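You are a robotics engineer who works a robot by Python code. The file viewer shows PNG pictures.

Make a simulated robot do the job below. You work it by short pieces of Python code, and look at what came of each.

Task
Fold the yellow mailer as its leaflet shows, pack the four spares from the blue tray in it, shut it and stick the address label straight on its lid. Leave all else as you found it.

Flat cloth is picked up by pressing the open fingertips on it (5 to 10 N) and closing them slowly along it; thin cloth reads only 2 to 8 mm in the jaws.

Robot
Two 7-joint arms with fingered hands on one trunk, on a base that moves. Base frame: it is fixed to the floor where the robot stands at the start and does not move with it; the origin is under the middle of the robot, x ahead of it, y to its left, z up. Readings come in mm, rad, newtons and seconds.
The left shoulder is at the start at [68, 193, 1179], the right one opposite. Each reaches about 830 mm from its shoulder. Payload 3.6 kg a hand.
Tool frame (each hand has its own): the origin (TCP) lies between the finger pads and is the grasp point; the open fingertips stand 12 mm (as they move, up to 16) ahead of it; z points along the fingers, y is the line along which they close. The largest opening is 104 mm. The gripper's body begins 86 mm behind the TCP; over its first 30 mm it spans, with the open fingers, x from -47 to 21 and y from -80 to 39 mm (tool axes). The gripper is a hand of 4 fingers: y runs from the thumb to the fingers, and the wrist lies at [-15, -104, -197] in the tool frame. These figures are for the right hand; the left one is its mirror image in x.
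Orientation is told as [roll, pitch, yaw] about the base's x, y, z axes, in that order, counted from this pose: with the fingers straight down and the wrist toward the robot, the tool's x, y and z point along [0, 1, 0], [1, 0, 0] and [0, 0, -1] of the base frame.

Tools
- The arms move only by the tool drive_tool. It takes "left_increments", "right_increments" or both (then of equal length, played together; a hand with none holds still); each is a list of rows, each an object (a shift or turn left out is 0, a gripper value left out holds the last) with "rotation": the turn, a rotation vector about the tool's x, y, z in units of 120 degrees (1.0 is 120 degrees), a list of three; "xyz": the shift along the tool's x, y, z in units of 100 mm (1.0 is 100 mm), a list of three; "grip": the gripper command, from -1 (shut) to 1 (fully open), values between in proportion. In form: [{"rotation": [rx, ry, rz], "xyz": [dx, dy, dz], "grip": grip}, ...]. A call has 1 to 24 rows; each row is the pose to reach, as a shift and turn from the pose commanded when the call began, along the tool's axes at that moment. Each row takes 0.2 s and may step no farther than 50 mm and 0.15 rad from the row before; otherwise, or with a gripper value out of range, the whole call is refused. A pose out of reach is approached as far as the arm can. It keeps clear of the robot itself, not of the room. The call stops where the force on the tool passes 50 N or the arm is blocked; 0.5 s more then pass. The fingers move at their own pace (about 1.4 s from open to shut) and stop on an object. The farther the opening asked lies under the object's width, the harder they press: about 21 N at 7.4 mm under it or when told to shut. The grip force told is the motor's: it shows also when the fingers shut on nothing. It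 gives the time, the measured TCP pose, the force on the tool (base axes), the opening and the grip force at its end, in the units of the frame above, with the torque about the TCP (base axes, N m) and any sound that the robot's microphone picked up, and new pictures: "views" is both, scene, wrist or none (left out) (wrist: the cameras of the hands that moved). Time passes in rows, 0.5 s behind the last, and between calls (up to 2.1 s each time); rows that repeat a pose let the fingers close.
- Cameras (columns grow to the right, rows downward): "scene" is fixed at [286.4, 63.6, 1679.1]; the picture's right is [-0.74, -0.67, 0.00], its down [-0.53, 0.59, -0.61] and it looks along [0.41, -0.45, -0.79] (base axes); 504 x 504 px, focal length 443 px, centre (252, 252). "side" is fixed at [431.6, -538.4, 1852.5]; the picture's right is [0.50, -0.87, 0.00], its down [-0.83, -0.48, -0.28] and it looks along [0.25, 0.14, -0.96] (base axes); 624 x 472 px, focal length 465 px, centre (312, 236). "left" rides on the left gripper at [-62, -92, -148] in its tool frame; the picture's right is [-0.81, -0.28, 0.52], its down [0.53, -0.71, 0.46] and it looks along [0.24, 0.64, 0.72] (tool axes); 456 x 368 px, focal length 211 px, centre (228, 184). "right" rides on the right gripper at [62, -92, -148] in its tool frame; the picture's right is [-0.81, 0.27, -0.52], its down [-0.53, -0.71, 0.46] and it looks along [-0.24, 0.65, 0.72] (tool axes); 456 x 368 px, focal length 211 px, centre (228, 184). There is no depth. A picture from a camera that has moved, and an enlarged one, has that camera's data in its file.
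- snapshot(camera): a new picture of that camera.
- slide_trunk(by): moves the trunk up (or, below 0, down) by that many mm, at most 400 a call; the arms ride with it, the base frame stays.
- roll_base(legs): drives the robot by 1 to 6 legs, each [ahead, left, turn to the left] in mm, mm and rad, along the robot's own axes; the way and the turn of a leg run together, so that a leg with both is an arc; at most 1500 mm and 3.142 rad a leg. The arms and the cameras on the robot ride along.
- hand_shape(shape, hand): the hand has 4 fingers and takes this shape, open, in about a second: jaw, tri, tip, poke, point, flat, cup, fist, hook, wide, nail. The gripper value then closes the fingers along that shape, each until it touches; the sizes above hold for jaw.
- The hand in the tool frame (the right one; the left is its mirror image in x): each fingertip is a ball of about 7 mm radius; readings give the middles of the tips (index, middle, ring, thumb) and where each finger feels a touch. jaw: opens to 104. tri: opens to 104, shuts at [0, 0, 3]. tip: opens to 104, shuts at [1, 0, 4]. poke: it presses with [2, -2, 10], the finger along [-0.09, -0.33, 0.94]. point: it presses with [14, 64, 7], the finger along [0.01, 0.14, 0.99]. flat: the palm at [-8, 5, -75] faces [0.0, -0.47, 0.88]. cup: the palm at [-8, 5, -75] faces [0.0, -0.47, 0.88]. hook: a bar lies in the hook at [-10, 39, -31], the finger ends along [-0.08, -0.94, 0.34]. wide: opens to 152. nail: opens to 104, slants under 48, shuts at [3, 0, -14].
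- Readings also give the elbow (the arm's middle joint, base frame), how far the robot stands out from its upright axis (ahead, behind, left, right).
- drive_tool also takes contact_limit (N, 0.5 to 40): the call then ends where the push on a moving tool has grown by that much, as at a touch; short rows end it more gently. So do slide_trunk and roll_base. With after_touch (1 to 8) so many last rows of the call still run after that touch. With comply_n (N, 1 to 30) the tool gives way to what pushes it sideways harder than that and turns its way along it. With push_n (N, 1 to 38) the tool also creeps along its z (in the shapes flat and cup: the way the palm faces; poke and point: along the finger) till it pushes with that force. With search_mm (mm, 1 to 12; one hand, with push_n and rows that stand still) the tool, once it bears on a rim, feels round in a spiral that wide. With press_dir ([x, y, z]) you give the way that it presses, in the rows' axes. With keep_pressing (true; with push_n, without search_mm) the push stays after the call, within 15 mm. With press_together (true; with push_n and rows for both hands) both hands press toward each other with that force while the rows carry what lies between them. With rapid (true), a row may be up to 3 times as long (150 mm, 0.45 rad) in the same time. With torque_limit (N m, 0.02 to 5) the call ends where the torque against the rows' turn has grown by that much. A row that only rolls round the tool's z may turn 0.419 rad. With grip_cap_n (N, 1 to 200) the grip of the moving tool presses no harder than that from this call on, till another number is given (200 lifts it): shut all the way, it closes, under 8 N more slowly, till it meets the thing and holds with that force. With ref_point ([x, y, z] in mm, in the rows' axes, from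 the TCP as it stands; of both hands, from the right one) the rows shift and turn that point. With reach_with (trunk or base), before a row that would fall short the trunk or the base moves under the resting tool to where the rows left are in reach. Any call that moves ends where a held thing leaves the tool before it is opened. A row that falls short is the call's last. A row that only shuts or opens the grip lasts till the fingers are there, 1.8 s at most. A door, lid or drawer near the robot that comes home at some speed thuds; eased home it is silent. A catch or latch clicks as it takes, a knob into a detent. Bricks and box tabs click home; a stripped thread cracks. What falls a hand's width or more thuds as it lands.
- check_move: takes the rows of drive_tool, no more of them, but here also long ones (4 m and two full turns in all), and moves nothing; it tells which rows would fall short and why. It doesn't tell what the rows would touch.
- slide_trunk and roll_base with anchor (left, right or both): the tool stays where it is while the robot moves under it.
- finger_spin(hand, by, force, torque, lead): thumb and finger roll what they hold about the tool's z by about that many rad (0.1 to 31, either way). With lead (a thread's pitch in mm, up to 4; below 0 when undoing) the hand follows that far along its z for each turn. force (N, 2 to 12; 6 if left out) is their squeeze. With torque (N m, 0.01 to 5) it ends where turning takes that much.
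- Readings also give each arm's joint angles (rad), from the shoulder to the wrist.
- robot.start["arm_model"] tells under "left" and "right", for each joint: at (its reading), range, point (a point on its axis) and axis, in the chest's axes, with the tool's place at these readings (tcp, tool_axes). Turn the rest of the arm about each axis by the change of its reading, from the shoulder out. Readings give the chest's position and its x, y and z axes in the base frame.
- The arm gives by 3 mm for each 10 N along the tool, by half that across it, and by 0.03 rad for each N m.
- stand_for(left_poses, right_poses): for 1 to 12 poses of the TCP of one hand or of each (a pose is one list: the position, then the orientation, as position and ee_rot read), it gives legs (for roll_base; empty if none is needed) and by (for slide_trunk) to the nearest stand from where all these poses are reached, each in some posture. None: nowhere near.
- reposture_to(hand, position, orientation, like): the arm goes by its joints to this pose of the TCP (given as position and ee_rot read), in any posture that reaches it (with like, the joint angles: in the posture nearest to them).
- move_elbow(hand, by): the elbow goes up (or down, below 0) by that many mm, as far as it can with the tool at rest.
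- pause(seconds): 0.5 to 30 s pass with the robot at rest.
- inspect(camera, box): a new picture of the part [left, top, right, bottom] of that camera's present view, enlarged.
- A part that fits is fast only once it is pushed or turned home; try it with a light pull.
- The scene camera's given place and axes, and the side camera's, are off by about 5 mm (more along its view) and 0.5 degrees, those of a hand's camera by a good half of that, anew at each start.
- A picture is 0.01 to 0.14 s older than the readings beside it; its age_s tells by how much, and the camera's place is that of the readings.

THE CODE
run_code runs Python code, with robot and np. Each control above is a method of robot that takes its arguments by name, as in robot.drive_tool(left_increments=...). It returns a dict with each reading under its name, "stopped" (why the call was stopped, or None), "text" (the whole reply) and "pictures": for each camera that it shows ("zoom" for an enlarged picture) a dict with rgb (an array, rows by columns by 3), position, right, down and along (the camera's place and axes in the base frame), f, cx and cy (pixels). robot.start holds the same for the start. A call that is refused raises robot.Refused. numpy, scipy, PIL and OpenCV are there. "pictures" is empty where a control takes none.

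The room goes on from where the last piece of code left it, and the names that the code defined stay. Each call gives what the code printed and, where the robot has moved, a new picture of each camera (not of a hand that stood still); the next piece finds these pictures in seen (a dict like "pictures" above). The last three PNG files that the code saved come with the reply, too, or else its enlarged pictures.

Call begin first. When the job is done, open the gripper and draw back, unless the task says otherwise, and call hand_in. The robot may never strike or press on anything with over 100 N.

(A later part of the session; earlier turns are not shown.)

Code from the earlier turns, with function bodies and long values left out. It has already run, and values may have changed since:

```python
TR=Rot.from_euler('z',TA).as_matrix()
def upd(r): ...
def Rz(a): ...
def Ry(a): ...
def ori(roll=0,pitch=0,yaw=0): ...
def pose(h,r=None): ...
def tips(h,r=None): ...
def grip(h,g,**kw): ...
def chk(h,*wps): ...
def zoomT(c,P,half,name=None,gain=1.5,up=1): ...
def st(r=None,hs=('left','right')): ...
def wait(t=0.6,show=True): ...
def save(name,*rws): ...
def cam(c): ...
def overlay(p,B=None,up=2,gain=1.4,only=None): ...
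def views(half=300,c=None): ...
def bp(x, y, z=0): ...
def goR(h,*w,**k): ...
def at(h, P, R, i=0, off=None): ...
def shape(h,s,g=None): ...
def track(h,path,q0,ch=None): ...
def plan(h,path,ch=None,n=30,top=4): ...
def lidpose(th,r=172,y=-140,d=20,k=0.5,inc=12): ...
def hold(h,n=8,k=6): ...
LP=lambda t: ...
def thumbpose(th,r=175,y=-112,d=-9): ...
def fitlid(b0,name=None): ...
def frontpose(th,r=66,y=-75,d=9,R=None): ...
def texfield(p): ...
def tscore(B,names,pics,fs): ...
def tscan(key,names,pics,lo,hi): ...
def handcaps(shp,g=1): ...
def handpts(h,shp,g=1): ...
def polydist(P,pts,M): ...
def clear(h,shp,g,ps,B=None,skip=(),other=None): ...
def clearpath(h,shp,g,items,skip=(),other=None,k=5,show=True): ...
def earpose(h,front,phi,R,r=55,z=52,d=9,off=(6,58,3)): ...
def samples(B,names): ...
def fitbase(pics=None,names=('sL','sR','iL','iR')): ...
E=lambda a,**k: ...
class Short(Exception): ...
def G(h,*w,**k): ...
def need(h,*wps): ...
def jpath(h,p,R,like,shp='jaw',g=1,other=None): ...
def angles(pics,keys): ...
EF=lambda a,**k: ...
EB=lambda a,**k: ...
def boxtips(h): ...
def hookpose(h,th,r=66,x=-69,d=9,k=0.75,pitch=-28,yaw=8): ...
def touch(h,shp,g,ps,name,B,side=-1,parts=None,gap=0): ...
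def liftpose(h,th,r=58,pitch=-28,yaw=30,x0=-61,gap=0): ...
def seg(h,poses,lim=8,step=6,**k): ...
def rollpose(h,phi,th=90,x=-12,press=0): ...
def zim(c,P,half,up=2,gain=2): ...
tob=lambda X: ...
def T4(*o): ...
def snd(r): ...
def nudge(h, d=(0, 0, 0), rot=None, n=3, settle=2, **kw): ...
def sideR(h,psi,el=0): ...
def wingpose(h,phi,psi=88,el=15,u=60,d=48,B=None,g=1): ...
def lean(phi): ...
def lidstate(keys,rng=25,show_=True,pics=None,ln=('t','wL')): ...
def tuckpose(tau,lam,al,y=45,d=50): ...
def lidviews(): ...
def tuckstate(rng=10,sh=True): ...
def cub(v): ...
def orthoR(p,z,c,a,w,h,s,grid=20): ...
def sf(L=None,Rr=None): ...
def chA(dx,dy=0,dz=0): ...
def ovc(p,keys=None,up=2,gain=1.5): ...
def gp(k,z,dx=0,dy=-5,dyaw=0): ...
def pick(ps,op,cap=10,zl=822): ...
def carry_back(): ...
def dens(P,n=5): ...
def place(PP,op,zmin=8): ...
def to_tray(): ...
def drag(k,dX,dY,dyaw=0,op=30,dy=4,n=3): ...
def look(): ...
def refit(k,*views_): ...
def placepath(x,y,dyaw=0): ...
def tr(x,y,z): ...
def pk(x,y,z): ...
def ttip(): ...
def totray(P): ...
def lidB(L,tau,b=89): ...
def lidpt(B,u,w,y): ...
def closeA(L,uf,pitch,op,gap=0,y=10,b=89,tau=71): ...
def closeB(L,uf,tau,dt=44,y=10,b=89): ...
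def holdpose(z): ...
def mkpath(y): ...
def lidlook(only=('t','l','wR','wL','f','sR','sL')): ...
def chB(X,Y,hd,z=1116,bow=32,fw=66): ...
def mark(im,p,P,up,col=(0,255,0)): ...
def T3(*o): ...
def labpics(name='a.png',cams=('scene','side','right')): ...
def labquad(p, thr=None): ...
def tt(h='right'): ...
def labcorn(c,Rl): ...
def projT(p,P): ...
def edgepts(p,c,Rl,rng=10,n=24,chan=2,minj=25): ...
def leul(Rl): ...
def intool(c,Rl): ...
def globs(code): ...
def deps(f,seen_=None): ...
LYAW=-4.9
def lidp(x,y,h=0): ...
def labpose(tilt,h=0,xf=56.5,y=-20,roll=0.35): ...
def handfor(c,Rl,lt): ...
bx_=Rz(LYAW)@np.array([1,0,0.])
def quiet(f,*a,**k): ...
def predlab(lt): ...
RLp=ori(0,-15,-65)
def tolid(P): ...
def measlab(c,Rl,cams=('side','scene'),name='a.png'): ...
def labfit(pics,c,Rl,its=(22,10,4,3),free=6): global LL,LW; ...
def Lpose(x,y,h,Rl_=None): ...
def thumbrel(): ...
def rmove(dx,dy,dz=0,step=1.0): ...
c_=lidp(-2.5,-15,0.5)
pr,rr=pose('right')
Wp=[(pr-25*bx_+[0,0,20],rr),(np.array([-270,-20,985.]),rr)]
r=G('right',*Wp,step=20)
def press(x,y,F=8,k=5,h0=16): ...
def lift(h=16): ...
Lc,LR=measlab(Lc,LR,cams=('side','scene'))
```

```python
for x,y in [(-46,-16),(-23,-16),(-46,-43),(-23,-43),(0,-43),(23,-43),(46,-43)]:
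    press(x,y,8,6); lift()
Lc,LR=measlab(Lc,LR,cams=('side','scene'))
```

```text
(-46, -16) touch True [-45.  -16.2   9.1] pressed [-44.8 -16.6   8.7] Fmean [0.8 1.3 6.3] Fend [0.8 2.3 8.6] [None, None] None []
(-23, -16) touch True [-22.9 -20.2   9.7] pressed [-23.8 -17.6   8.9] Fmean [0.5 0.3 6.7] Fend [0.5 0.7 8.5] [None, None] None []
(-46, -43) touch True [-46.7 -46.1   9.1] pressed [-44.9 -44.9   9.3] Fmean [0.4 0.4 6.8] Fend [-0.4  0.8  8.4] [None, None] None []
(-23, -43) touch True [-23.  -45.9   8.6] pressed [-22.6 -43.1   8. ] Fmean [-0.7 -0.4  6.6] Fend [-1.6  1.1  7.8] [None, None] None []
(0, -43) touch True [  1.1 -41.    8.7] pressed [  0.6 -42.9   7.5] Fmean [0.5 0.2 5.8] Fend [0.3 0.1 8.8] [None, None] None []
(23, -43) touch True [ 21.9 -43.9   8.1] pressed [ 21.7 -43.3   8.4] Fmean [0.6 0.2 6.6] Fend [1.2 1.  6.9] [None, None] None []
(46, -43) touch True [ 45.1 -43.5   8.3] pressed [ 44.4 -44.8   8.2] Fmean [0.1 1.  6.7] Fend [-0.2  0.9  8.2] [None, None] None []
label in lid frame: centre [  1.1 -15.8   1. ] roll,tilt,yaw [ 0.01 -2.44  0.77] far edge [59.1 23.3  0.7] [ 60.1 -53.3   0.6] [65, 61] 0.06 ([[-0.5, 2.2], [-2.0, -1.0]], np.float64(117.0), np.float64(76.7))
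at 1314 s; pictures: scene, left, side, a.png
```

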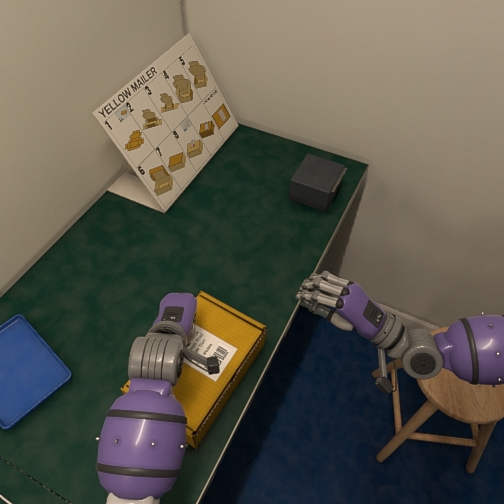

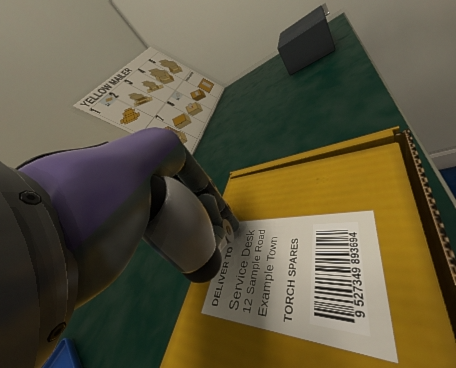

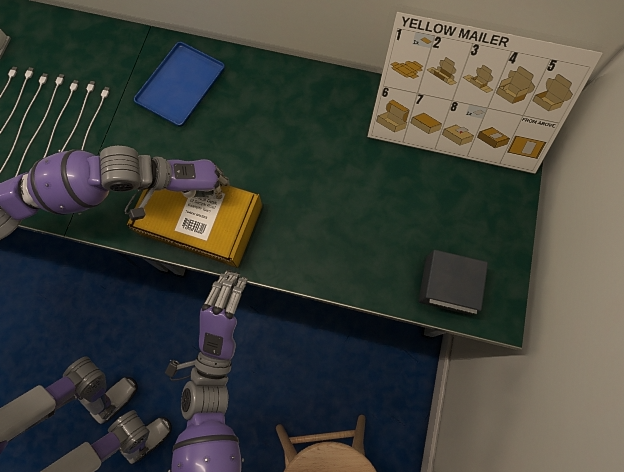

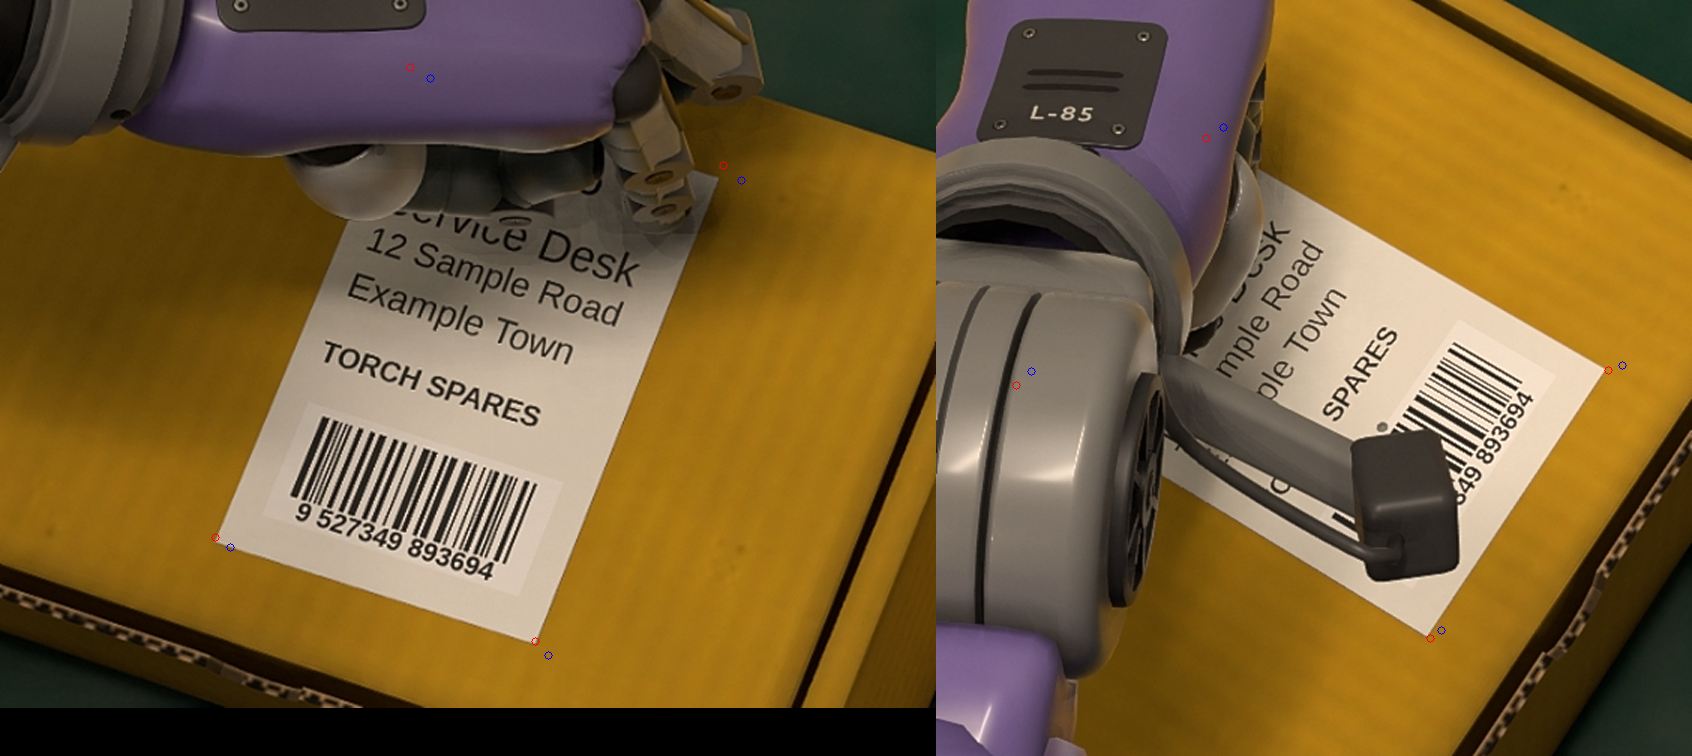

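```python
LL,LW=114.6,76.7
c0_,R0_l=lidp(0,-15.7,1.0),Rz(LYAW+0.8)@Ry(-2.5)
lift(18); press(12,-16,4,4)
t0_=tolid(tips('left')[0]); p_,R_=pose('left'); d_=R_.T@bx_
rows_=[{'xyz':[float(a) for a in d_*s_/100]} for s_ in (2,4,6,8,10,12,12,12)]
r=upd(robot.drive_tool(left_increments=rows_,push_n=4,press_dir=[float(a) for a in R_.T@[0,0,-1]])); st(r,['left'])
print('tip moved',tolid(tips('left')[0])-t0_, r.get('heard'))
lift(); r=G('left',Lpose(40,60,70),step=20)
Lc,LR=measlab(c0_,R0_l)
```

```text
(12, -16) touch True [ 11.6 -16.5   7.6] pressed [ 12.9 -17.8   8.4] Fmean [-0.2  0.1  3.4] Fend [-1.   1.7  3.6] [None, None] None []
L p [-97.1 112.6 888.1] e [ -0.1 -15.1 -65.3] F [-1.7  0.4  4.3] op 0.2 gf 0.1 q [ 1.6   0.55 -0.92  1.48  0.97 -0.95  0.14] {'touch': [[-5.8, 4.4, 11.8], None, None, None]}
tip moved [11.62  0.63 -1.37] None
L p [-74.9 186.4 953. ] e [  0.1 -15.  -64.7] F [-0.5  0.1 -0. ] op 0.2 gf 0.1 q [ 1.64  0.74 -0.81  1.6   1.14 -1.07  0.07] 
label in lid frame: centre [ -0.  -15.7   1.1] roll,tilt,yaw [ 0.02 -2.52  0.77] far edge [56.7 23.4  0.8] [ 57.8 -53.3   0.8] [96, 96] 0.07 ([[-0.3, 2.5], [-2.0, -1.3]], np.float64(114.7), np.float64(76.7))
at 1323 s; pictures: scene, left, side, a.png
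```

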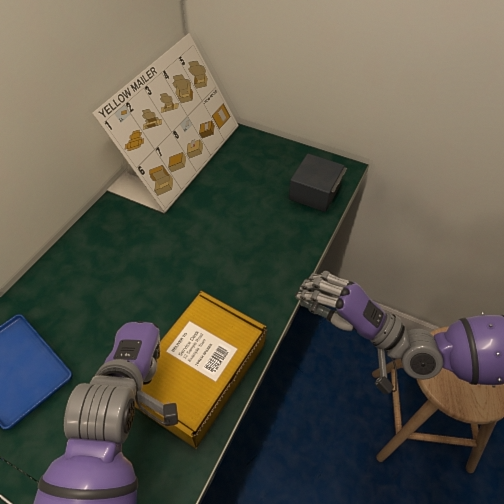

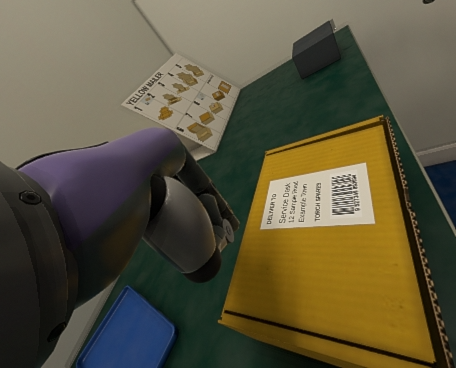

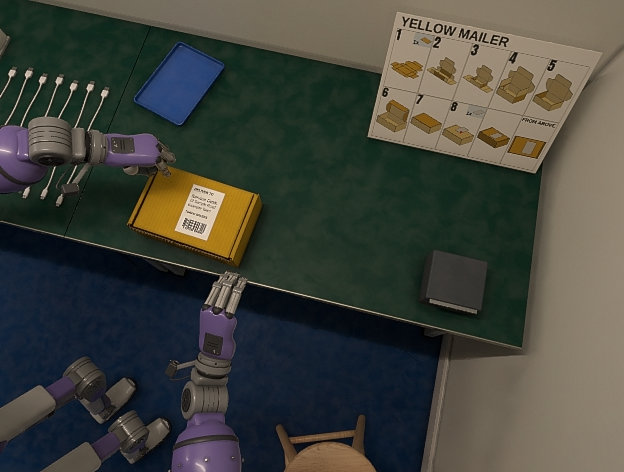

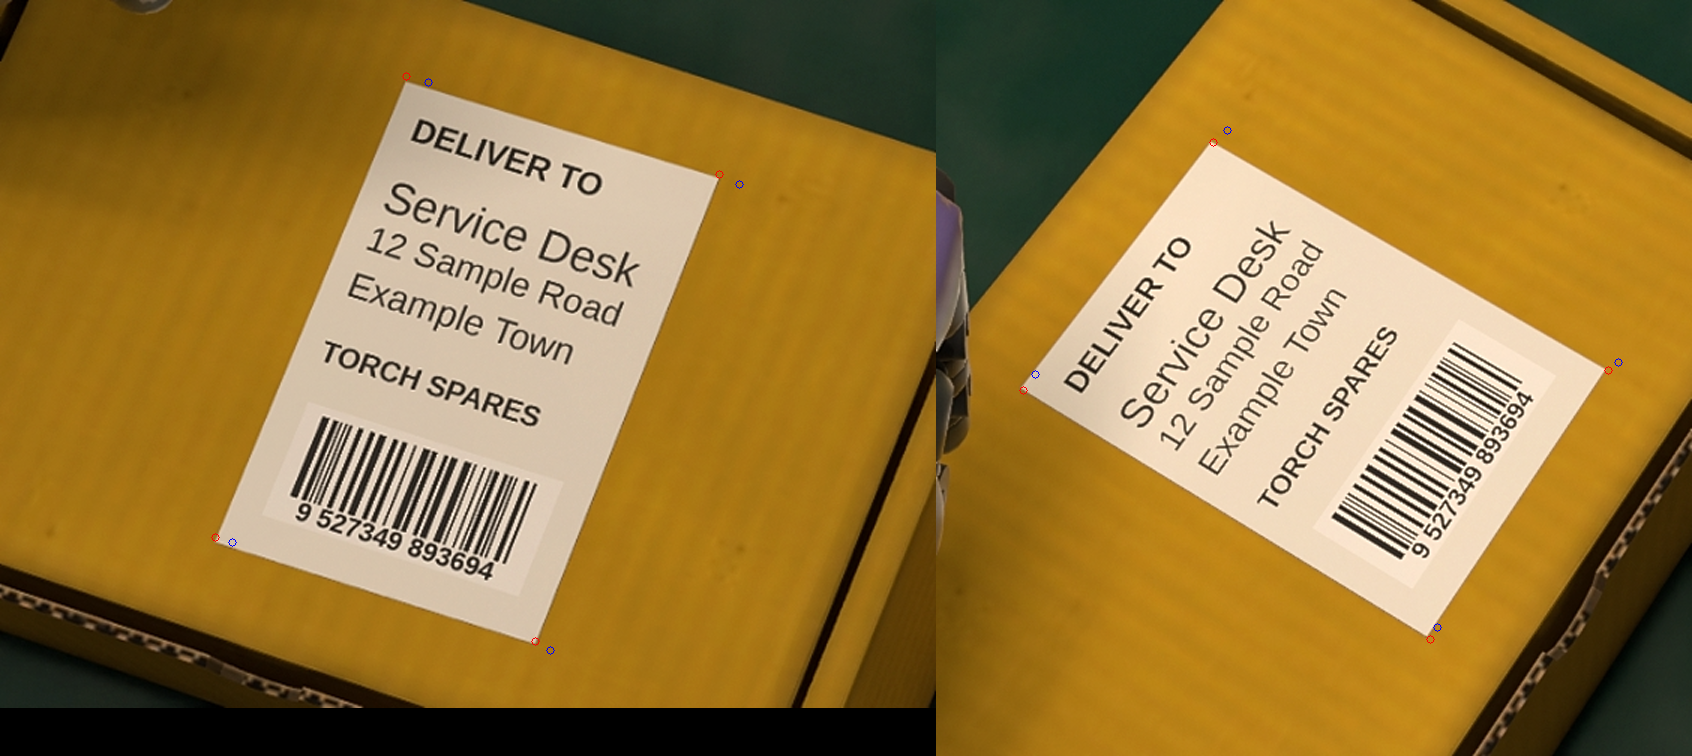

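```python
r=G('left',Lpose(0,-16,30),step=20)
press(0,-16,15,14); lift()
for x,y in [(36,-16),(-36,-16)]:
    press(x,y,14,8); lift()
for y in (-16,8,-40):
    press(-47,y,7,4)
    p_,R_=pose('left'); d_=R_.T@(lidp(47,y)-lidp(-47,y))
    rows_=[{'xyz':[float(a) for a in d_*s_/100]} for s_ in list(np.linspace(0,1,19)[1:])+[1,1]]
    r=upd(robot.drive_tool(left_increments=rows_,push_n=7,press_dir=[float(a) for a in R_.T@[0,0,-1]])); st(r,['left']); print(tolid(tips('left')[0]).round(1),r.get('heard'))
    lift(20)
r=G('left',Lpose(40,60,70),step=20)
Lc,LR=measlab(c0_,R0_l)
```

```text
L p [-121.3  114.5  911.2] e [  0.1 -15.  -65.3] F [-0.1 -0.4 -0.2] op 0.2 gf 0.0 q [ 1.61  0.58 -0.91  1.61  0.93 -1.02  0.24] 
(0, -16) touch True [  1.9 -16.5   9.1] pressed [  1.9 -16.6   8.8] Fmean [ 0.4  1.4 13.3] Fend [ 0.4  2.6 15.4] [None, None] None []
(36, -16) touch True [ 35.1 -14.4   6.8] pressed [ 35.8 -15.2   7. ] Fmean [ 0.4  1.5 12.1] Fend [-0.2  2.2 14.1] [None, None] None []
(-36, -16) touch True [-36.8 -15.8   8.9] pressed [-36.6 -17.8   9. ] Fmean [ 0.3  1.2 11.5] Fend [ 0.9  0.9 13.7] [None, None] None []
(-47, -16) touch True [-48.8 -16.2  10.4] pressed [-48.  -15.8   8.7] Fmean [ 0.1 -0.3  3.9] Fend [0.3 0.4 6.9] [None, None] None []
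L p [-73.7 108.8 888.5] e [ -0.1 -15.4 -65.1] F [-2.7  0.2  6.8] op 0.2 gf 0.0 q [ 1.61  0.51 -0.87  1.36  1.01 -0.94  0.02] {'touch': [[-3.9, 7.0, 10.7], None, None, None]}
[ 49.5 -20.8   5.5] None
(-47, 8) touch True [-47.6   8.5   8.8] pressed [-45.4   7.1   7.7] Fmean [-0.9  0.5  5.5] Fend [-1.5  1.3  7.2] [None, None] None []
L p [-72.  132.9 889.4] e [ -0.1 -15.4 -65. ] F [-2.4  1.2  7.1] op 0.2 gf 0.0 q [ 1.57  0.57 -0.83  1.43  1.03 -0.95  0.01] {'touch': [[-4.4, 5.1, 10.9], None, None, None]}
[47.9  4.6  6.2] None
(-47, -40) touch True [-47.3 -41.2   9.8] pressed [-46.4 -40.6   9.3] Fmean [0.2 0.9 5.6] Fend [1.1 1.1 8.4] [None, None] None []
L p [-76.8  87.1 888.9] e [ -0.1 -15.1 -65. ] F [-2.9  0.8  6.9] op 0.2 gf 0.0 q [ 1.62  0.43 -0.85  1.3   0.96 -0.96  0.02] {'touch': [[-4.3, 4.1, 10.9], None, None, None]}
[ 45.8 -39.8   7.1] None
L p [-74.4 188.1 949.6] e [  0.1 -15.  -64.9] F [-0.1  0.2  0.2] op 0.2 gf 0.1 q [ 1.59  0.7  -0.72  1.59  1.12 -1.11  0.02] 
label in lid frame: centre [  0.2 -15.8   1.1] roll,tilt,yaw [ 0.02 -2.52  0.77] far edge [56.9 23.3  0.8] [ 58.  -53.3   0.8] [96, 96] 0.07 ([[-0.2, 2.5], [-2.0, -1.3]], np.float64(114.7), np.float64(76.7))
at 1372 s; pictures: scene, side, a.png
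```

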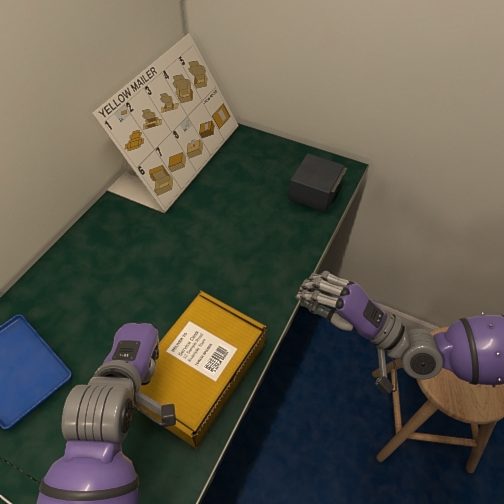

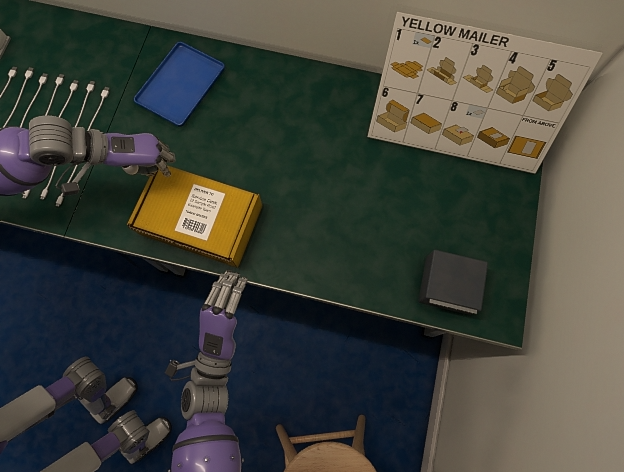

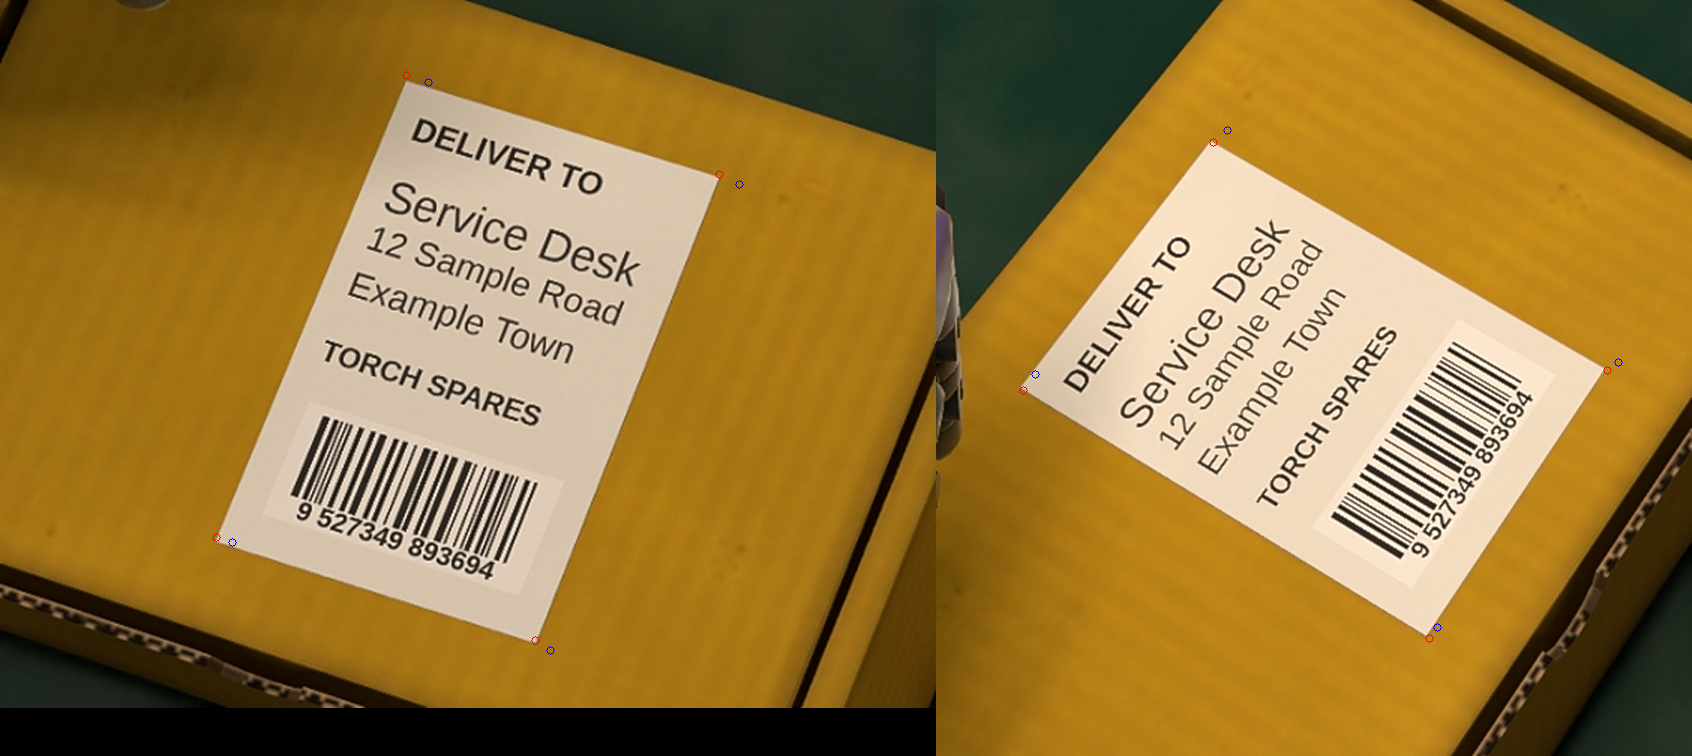

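```python
Wl=[(np.array([-110,300,1020.]),RLp),(np.array([-230,420,1050.]),ori(0,-25,-55))]
chk('left',*Wl)
r=G('left',*Wl,step=25)
r=shape('left','jaw',1)
pr,rr=pose('right'); Wr=[(np.array([-330,-90,1020.]),ori(0,-65,-15))]; chk('right',*Wr)
r=G('right',*Wr,step=20)
r=grip('right',1,grip_cap_n=200)
r=wait(8)
Lc,LR=measlab(c0_,R0_l)
sp=robot.start['pictures']; print(sp.keys())
n1=cam('side'); n2=cam('scene')
save('b.png',[overlay(sp['side'],only=[],up=1.5),overlay(n1,only=[],up=1.5)] if 'side' in sp else [overlay(n1,only=[],up=1.5)],[overlay(sp['scene'],only=[],up=1.5),overlay(n2,only=[],up=1.5)])
zs=zoomT('side',bp(0,0,60),190); zc=zoomT('scene',bp(0,0,60),165)
save('c.png',[overlay(zs,only=[],up=1.6,gain=1.3),overlay(zc,only=[],up=1.6,gain=1.3)])
```

```text
L p [-230.6  420.8 1051.8] e [ -0.4 -25.2 -54.9] F [-0.5  0.1 -0.5] op 0.2 gf 0.1 q [ 1.44  2.12 -0.77  2.5   1.74 -0.34  0.22] 
R p [-331.5  -88.3 1019.6] e [  0.1 -65.2 -15. ] F [-0.5 -0.3  0.7] op 7.4 gf 0.2 q [ 1.75  1.35 -1.53  2.21  2.27  0.73 -0.97] 
R p [-331.4  -88.  1019.6] e [  0.1 -65.2 -15. ] F [-0.1  0.   0. ] op 97.9 gf 0.1 q [ 1.75  1.35 -1.53  2.21  2.27  0.73 -0.97] 
L p [-229.3  420.7 1051.8] e [ -0.4 -25.  -54.9] F [ 0.1  0.1 -0. ] op 94.9 gf 0.0 q [ 1.44  2.12 -0.77  2.5   1.74 -0.34  0.22] 
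R p [-331.4  -88.  1019.6] e [  0.1 -65.2 -15. ] F [0.  0.1 0. ] op 97.9 gf 0.1 q [ 1.75  1.35 -1.53  2.21  2.27  0.73 -0.97] 
label in lid frame: centre [  0.2 -15.8   1.1] roll,tilt,yaw [ 0.01 -2.52  0.77] far edge [56.9 23.3  0.8] [ 57.9 -53.3   0.8] [96, 96] 0.08 ([[-0.3, 2.5], [-2.0, -1.3]], np.float64(114.7), np.float64(76.7))
dict_keys(['scene', 'right', 'left', 'side'])
at 1394 s; pictures: scene, right, left, side, a.png, b.png, c.png
```

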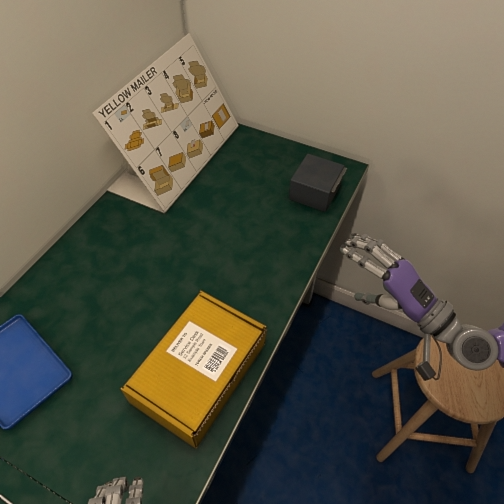

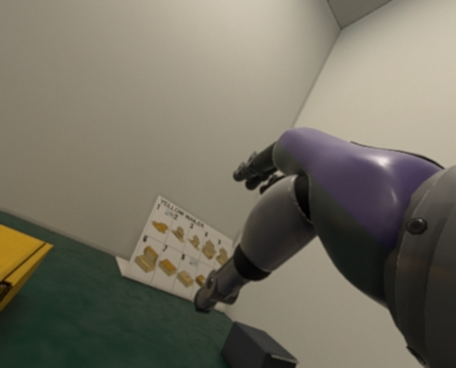

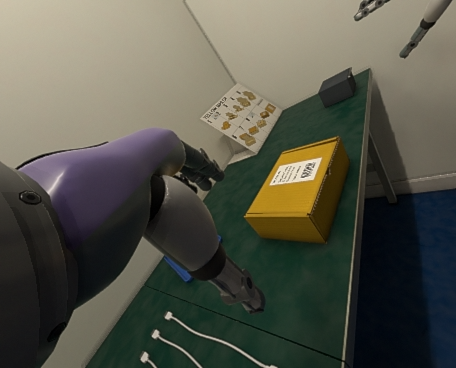

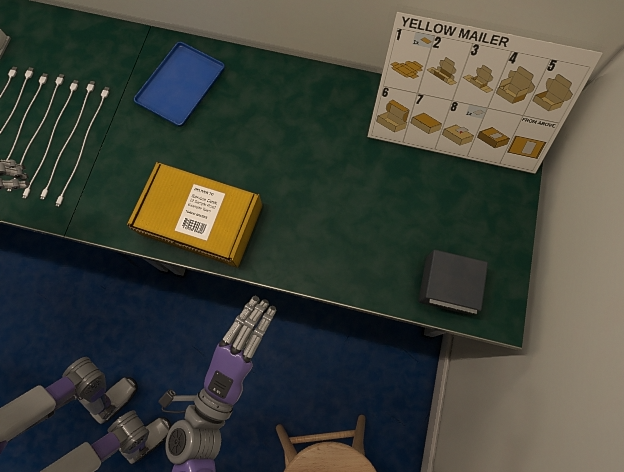

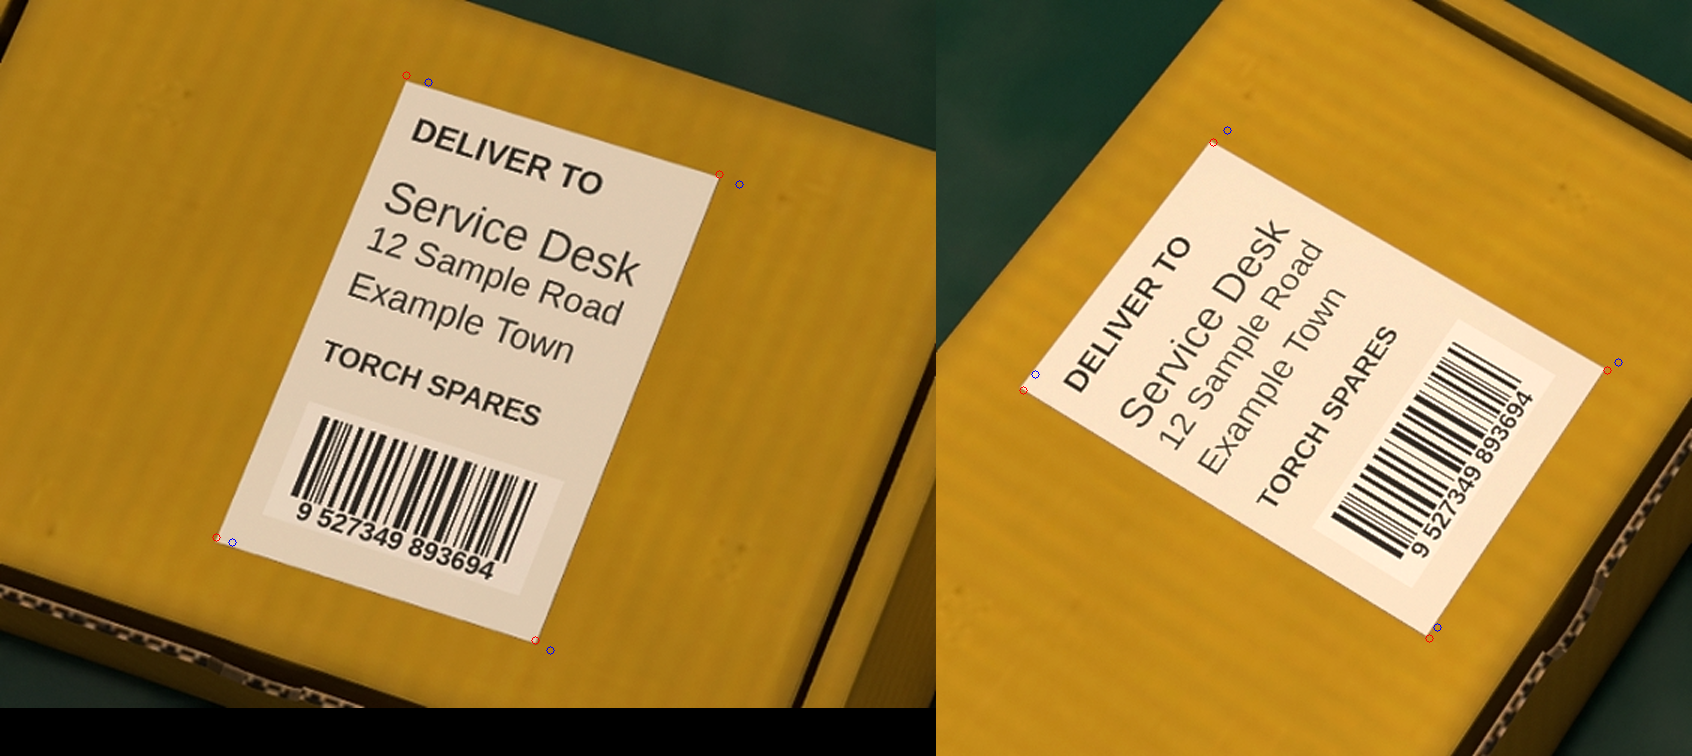

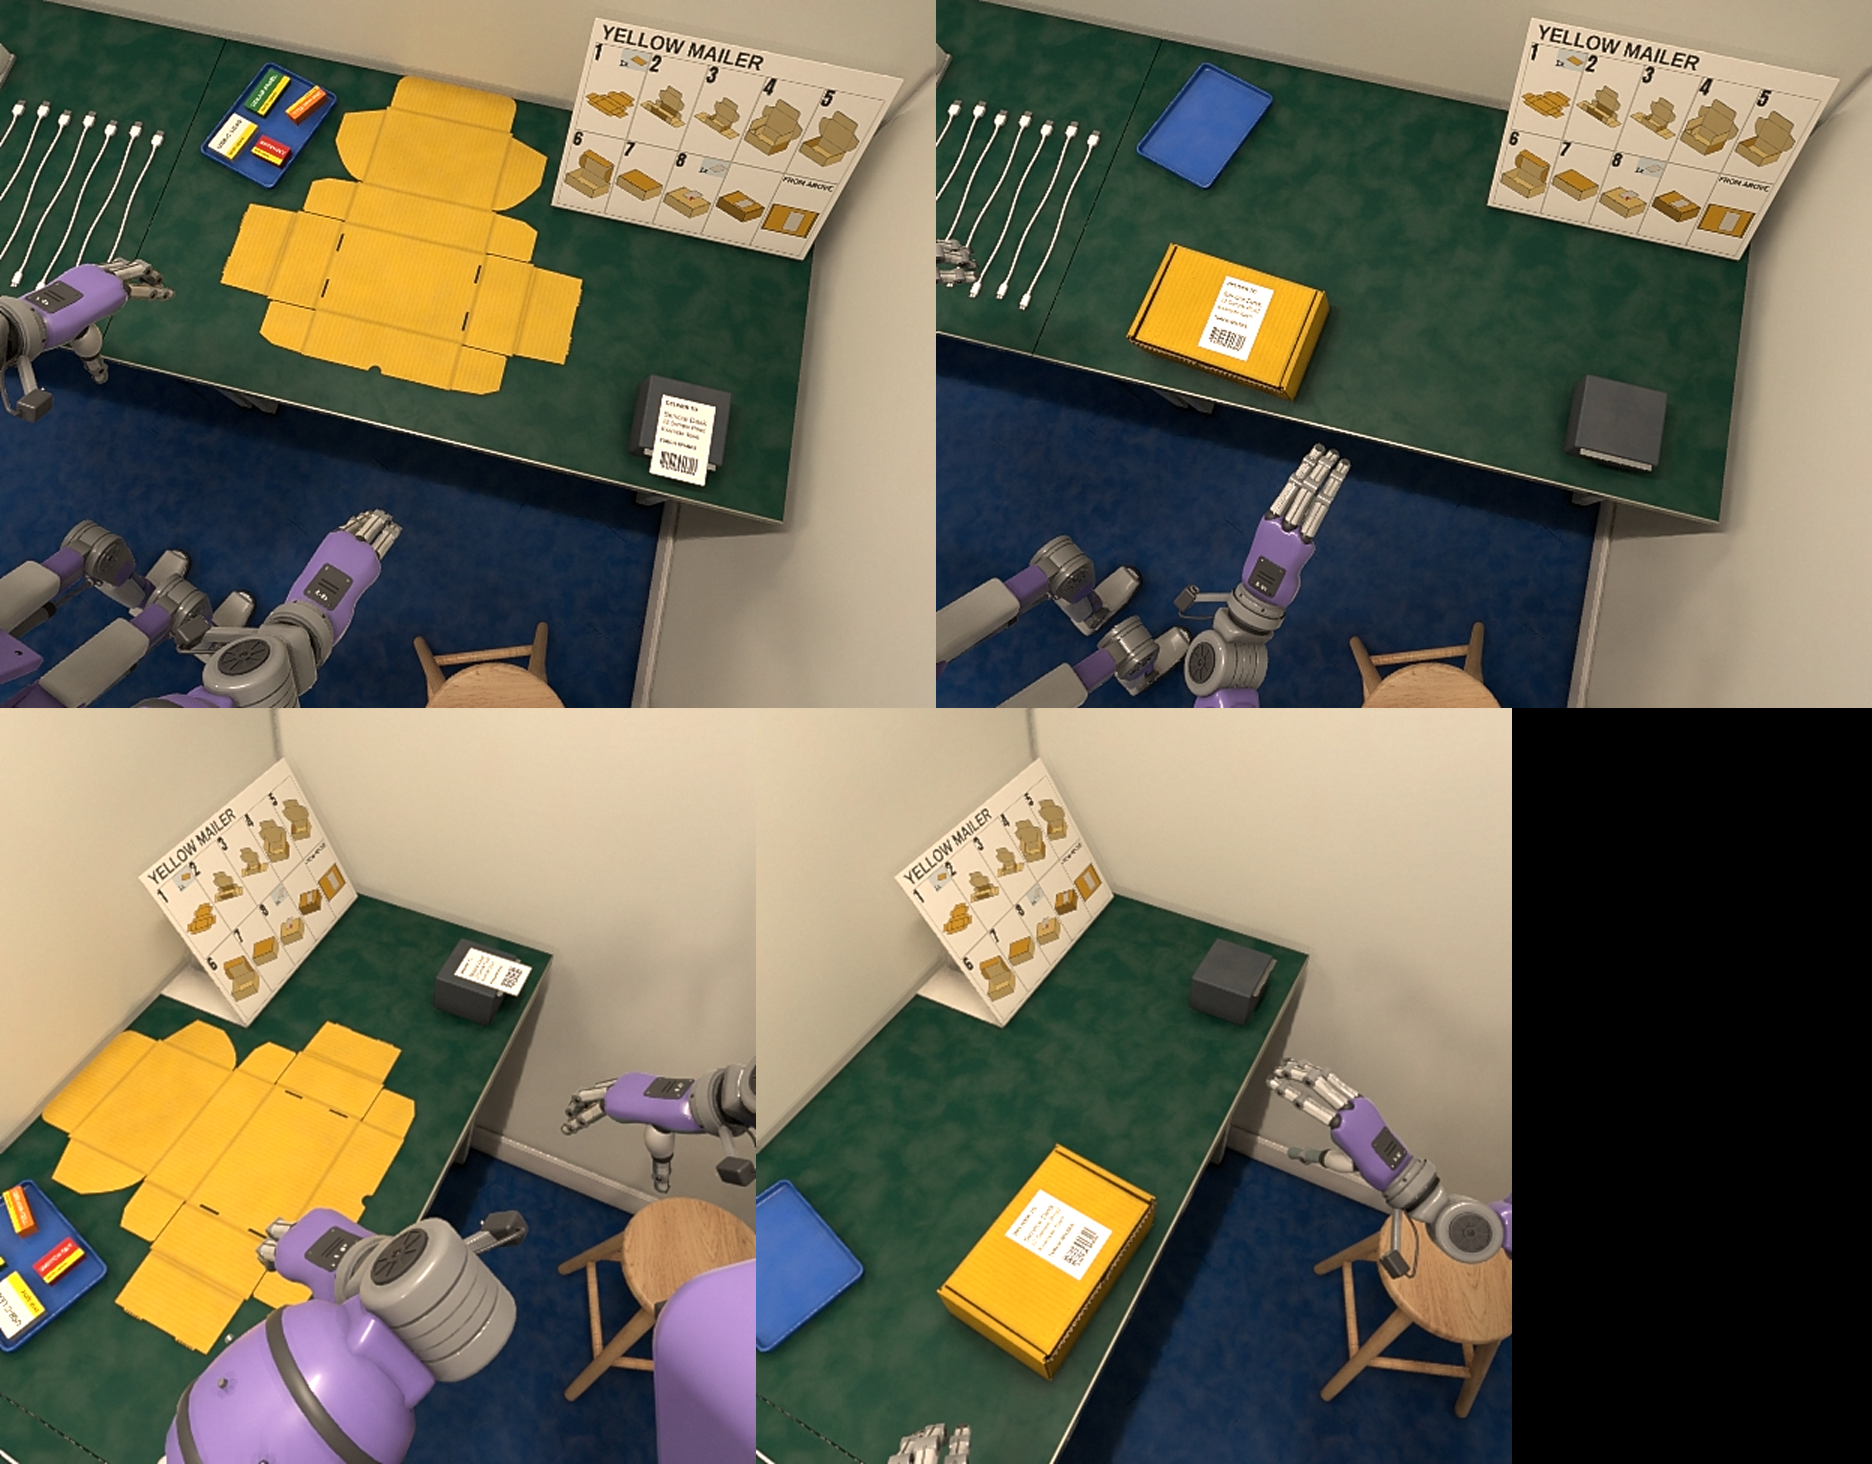

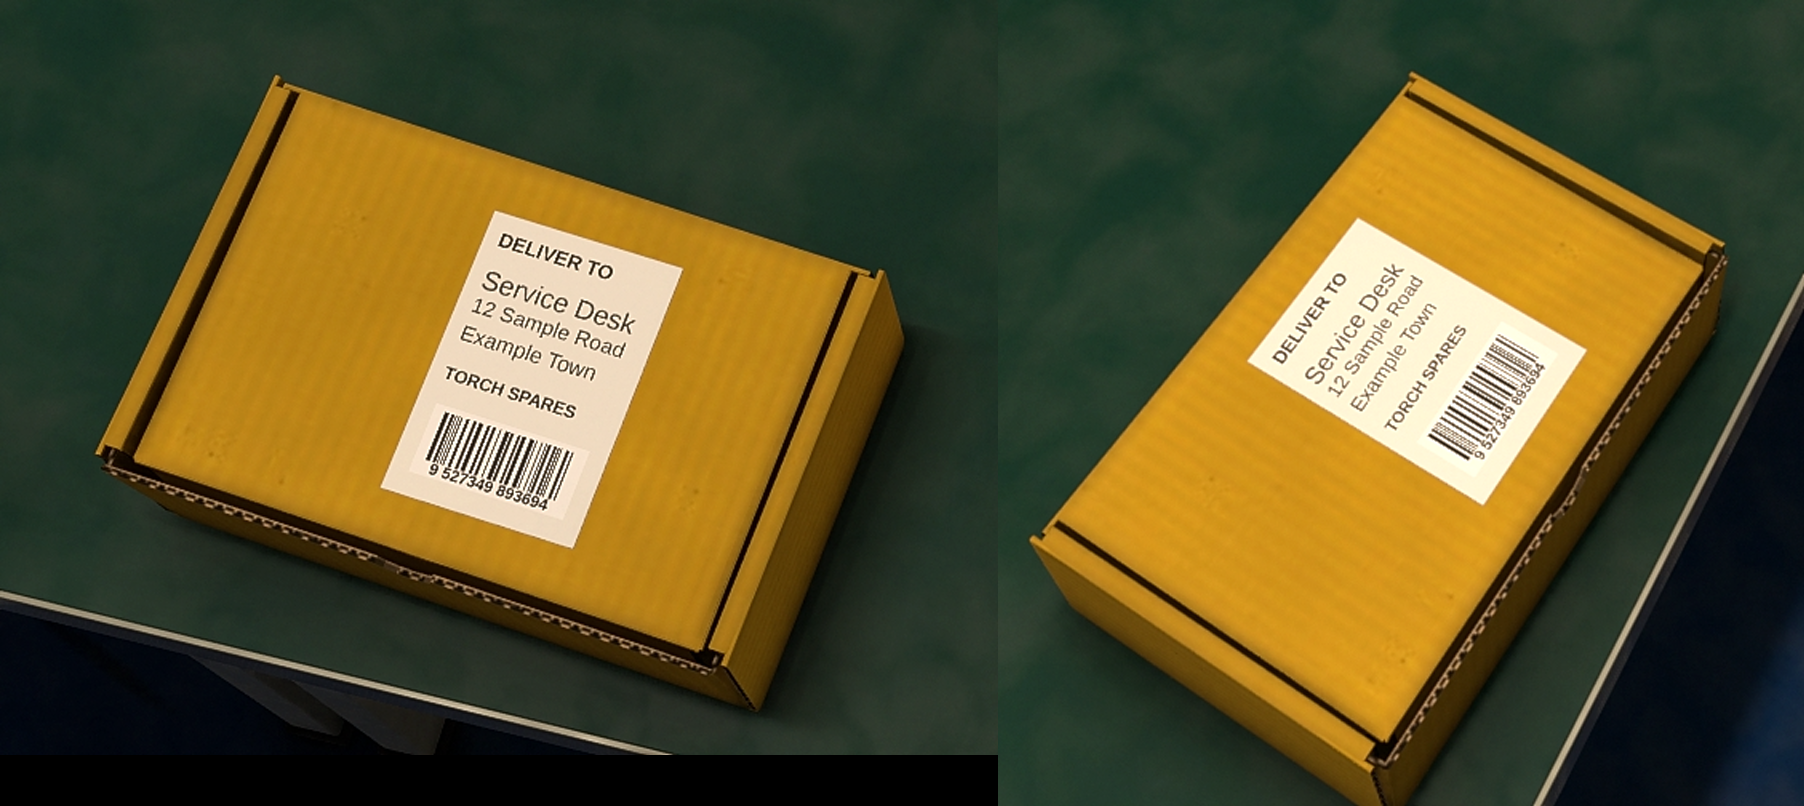

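Request:
hand_in()

```text
Handed in.
```

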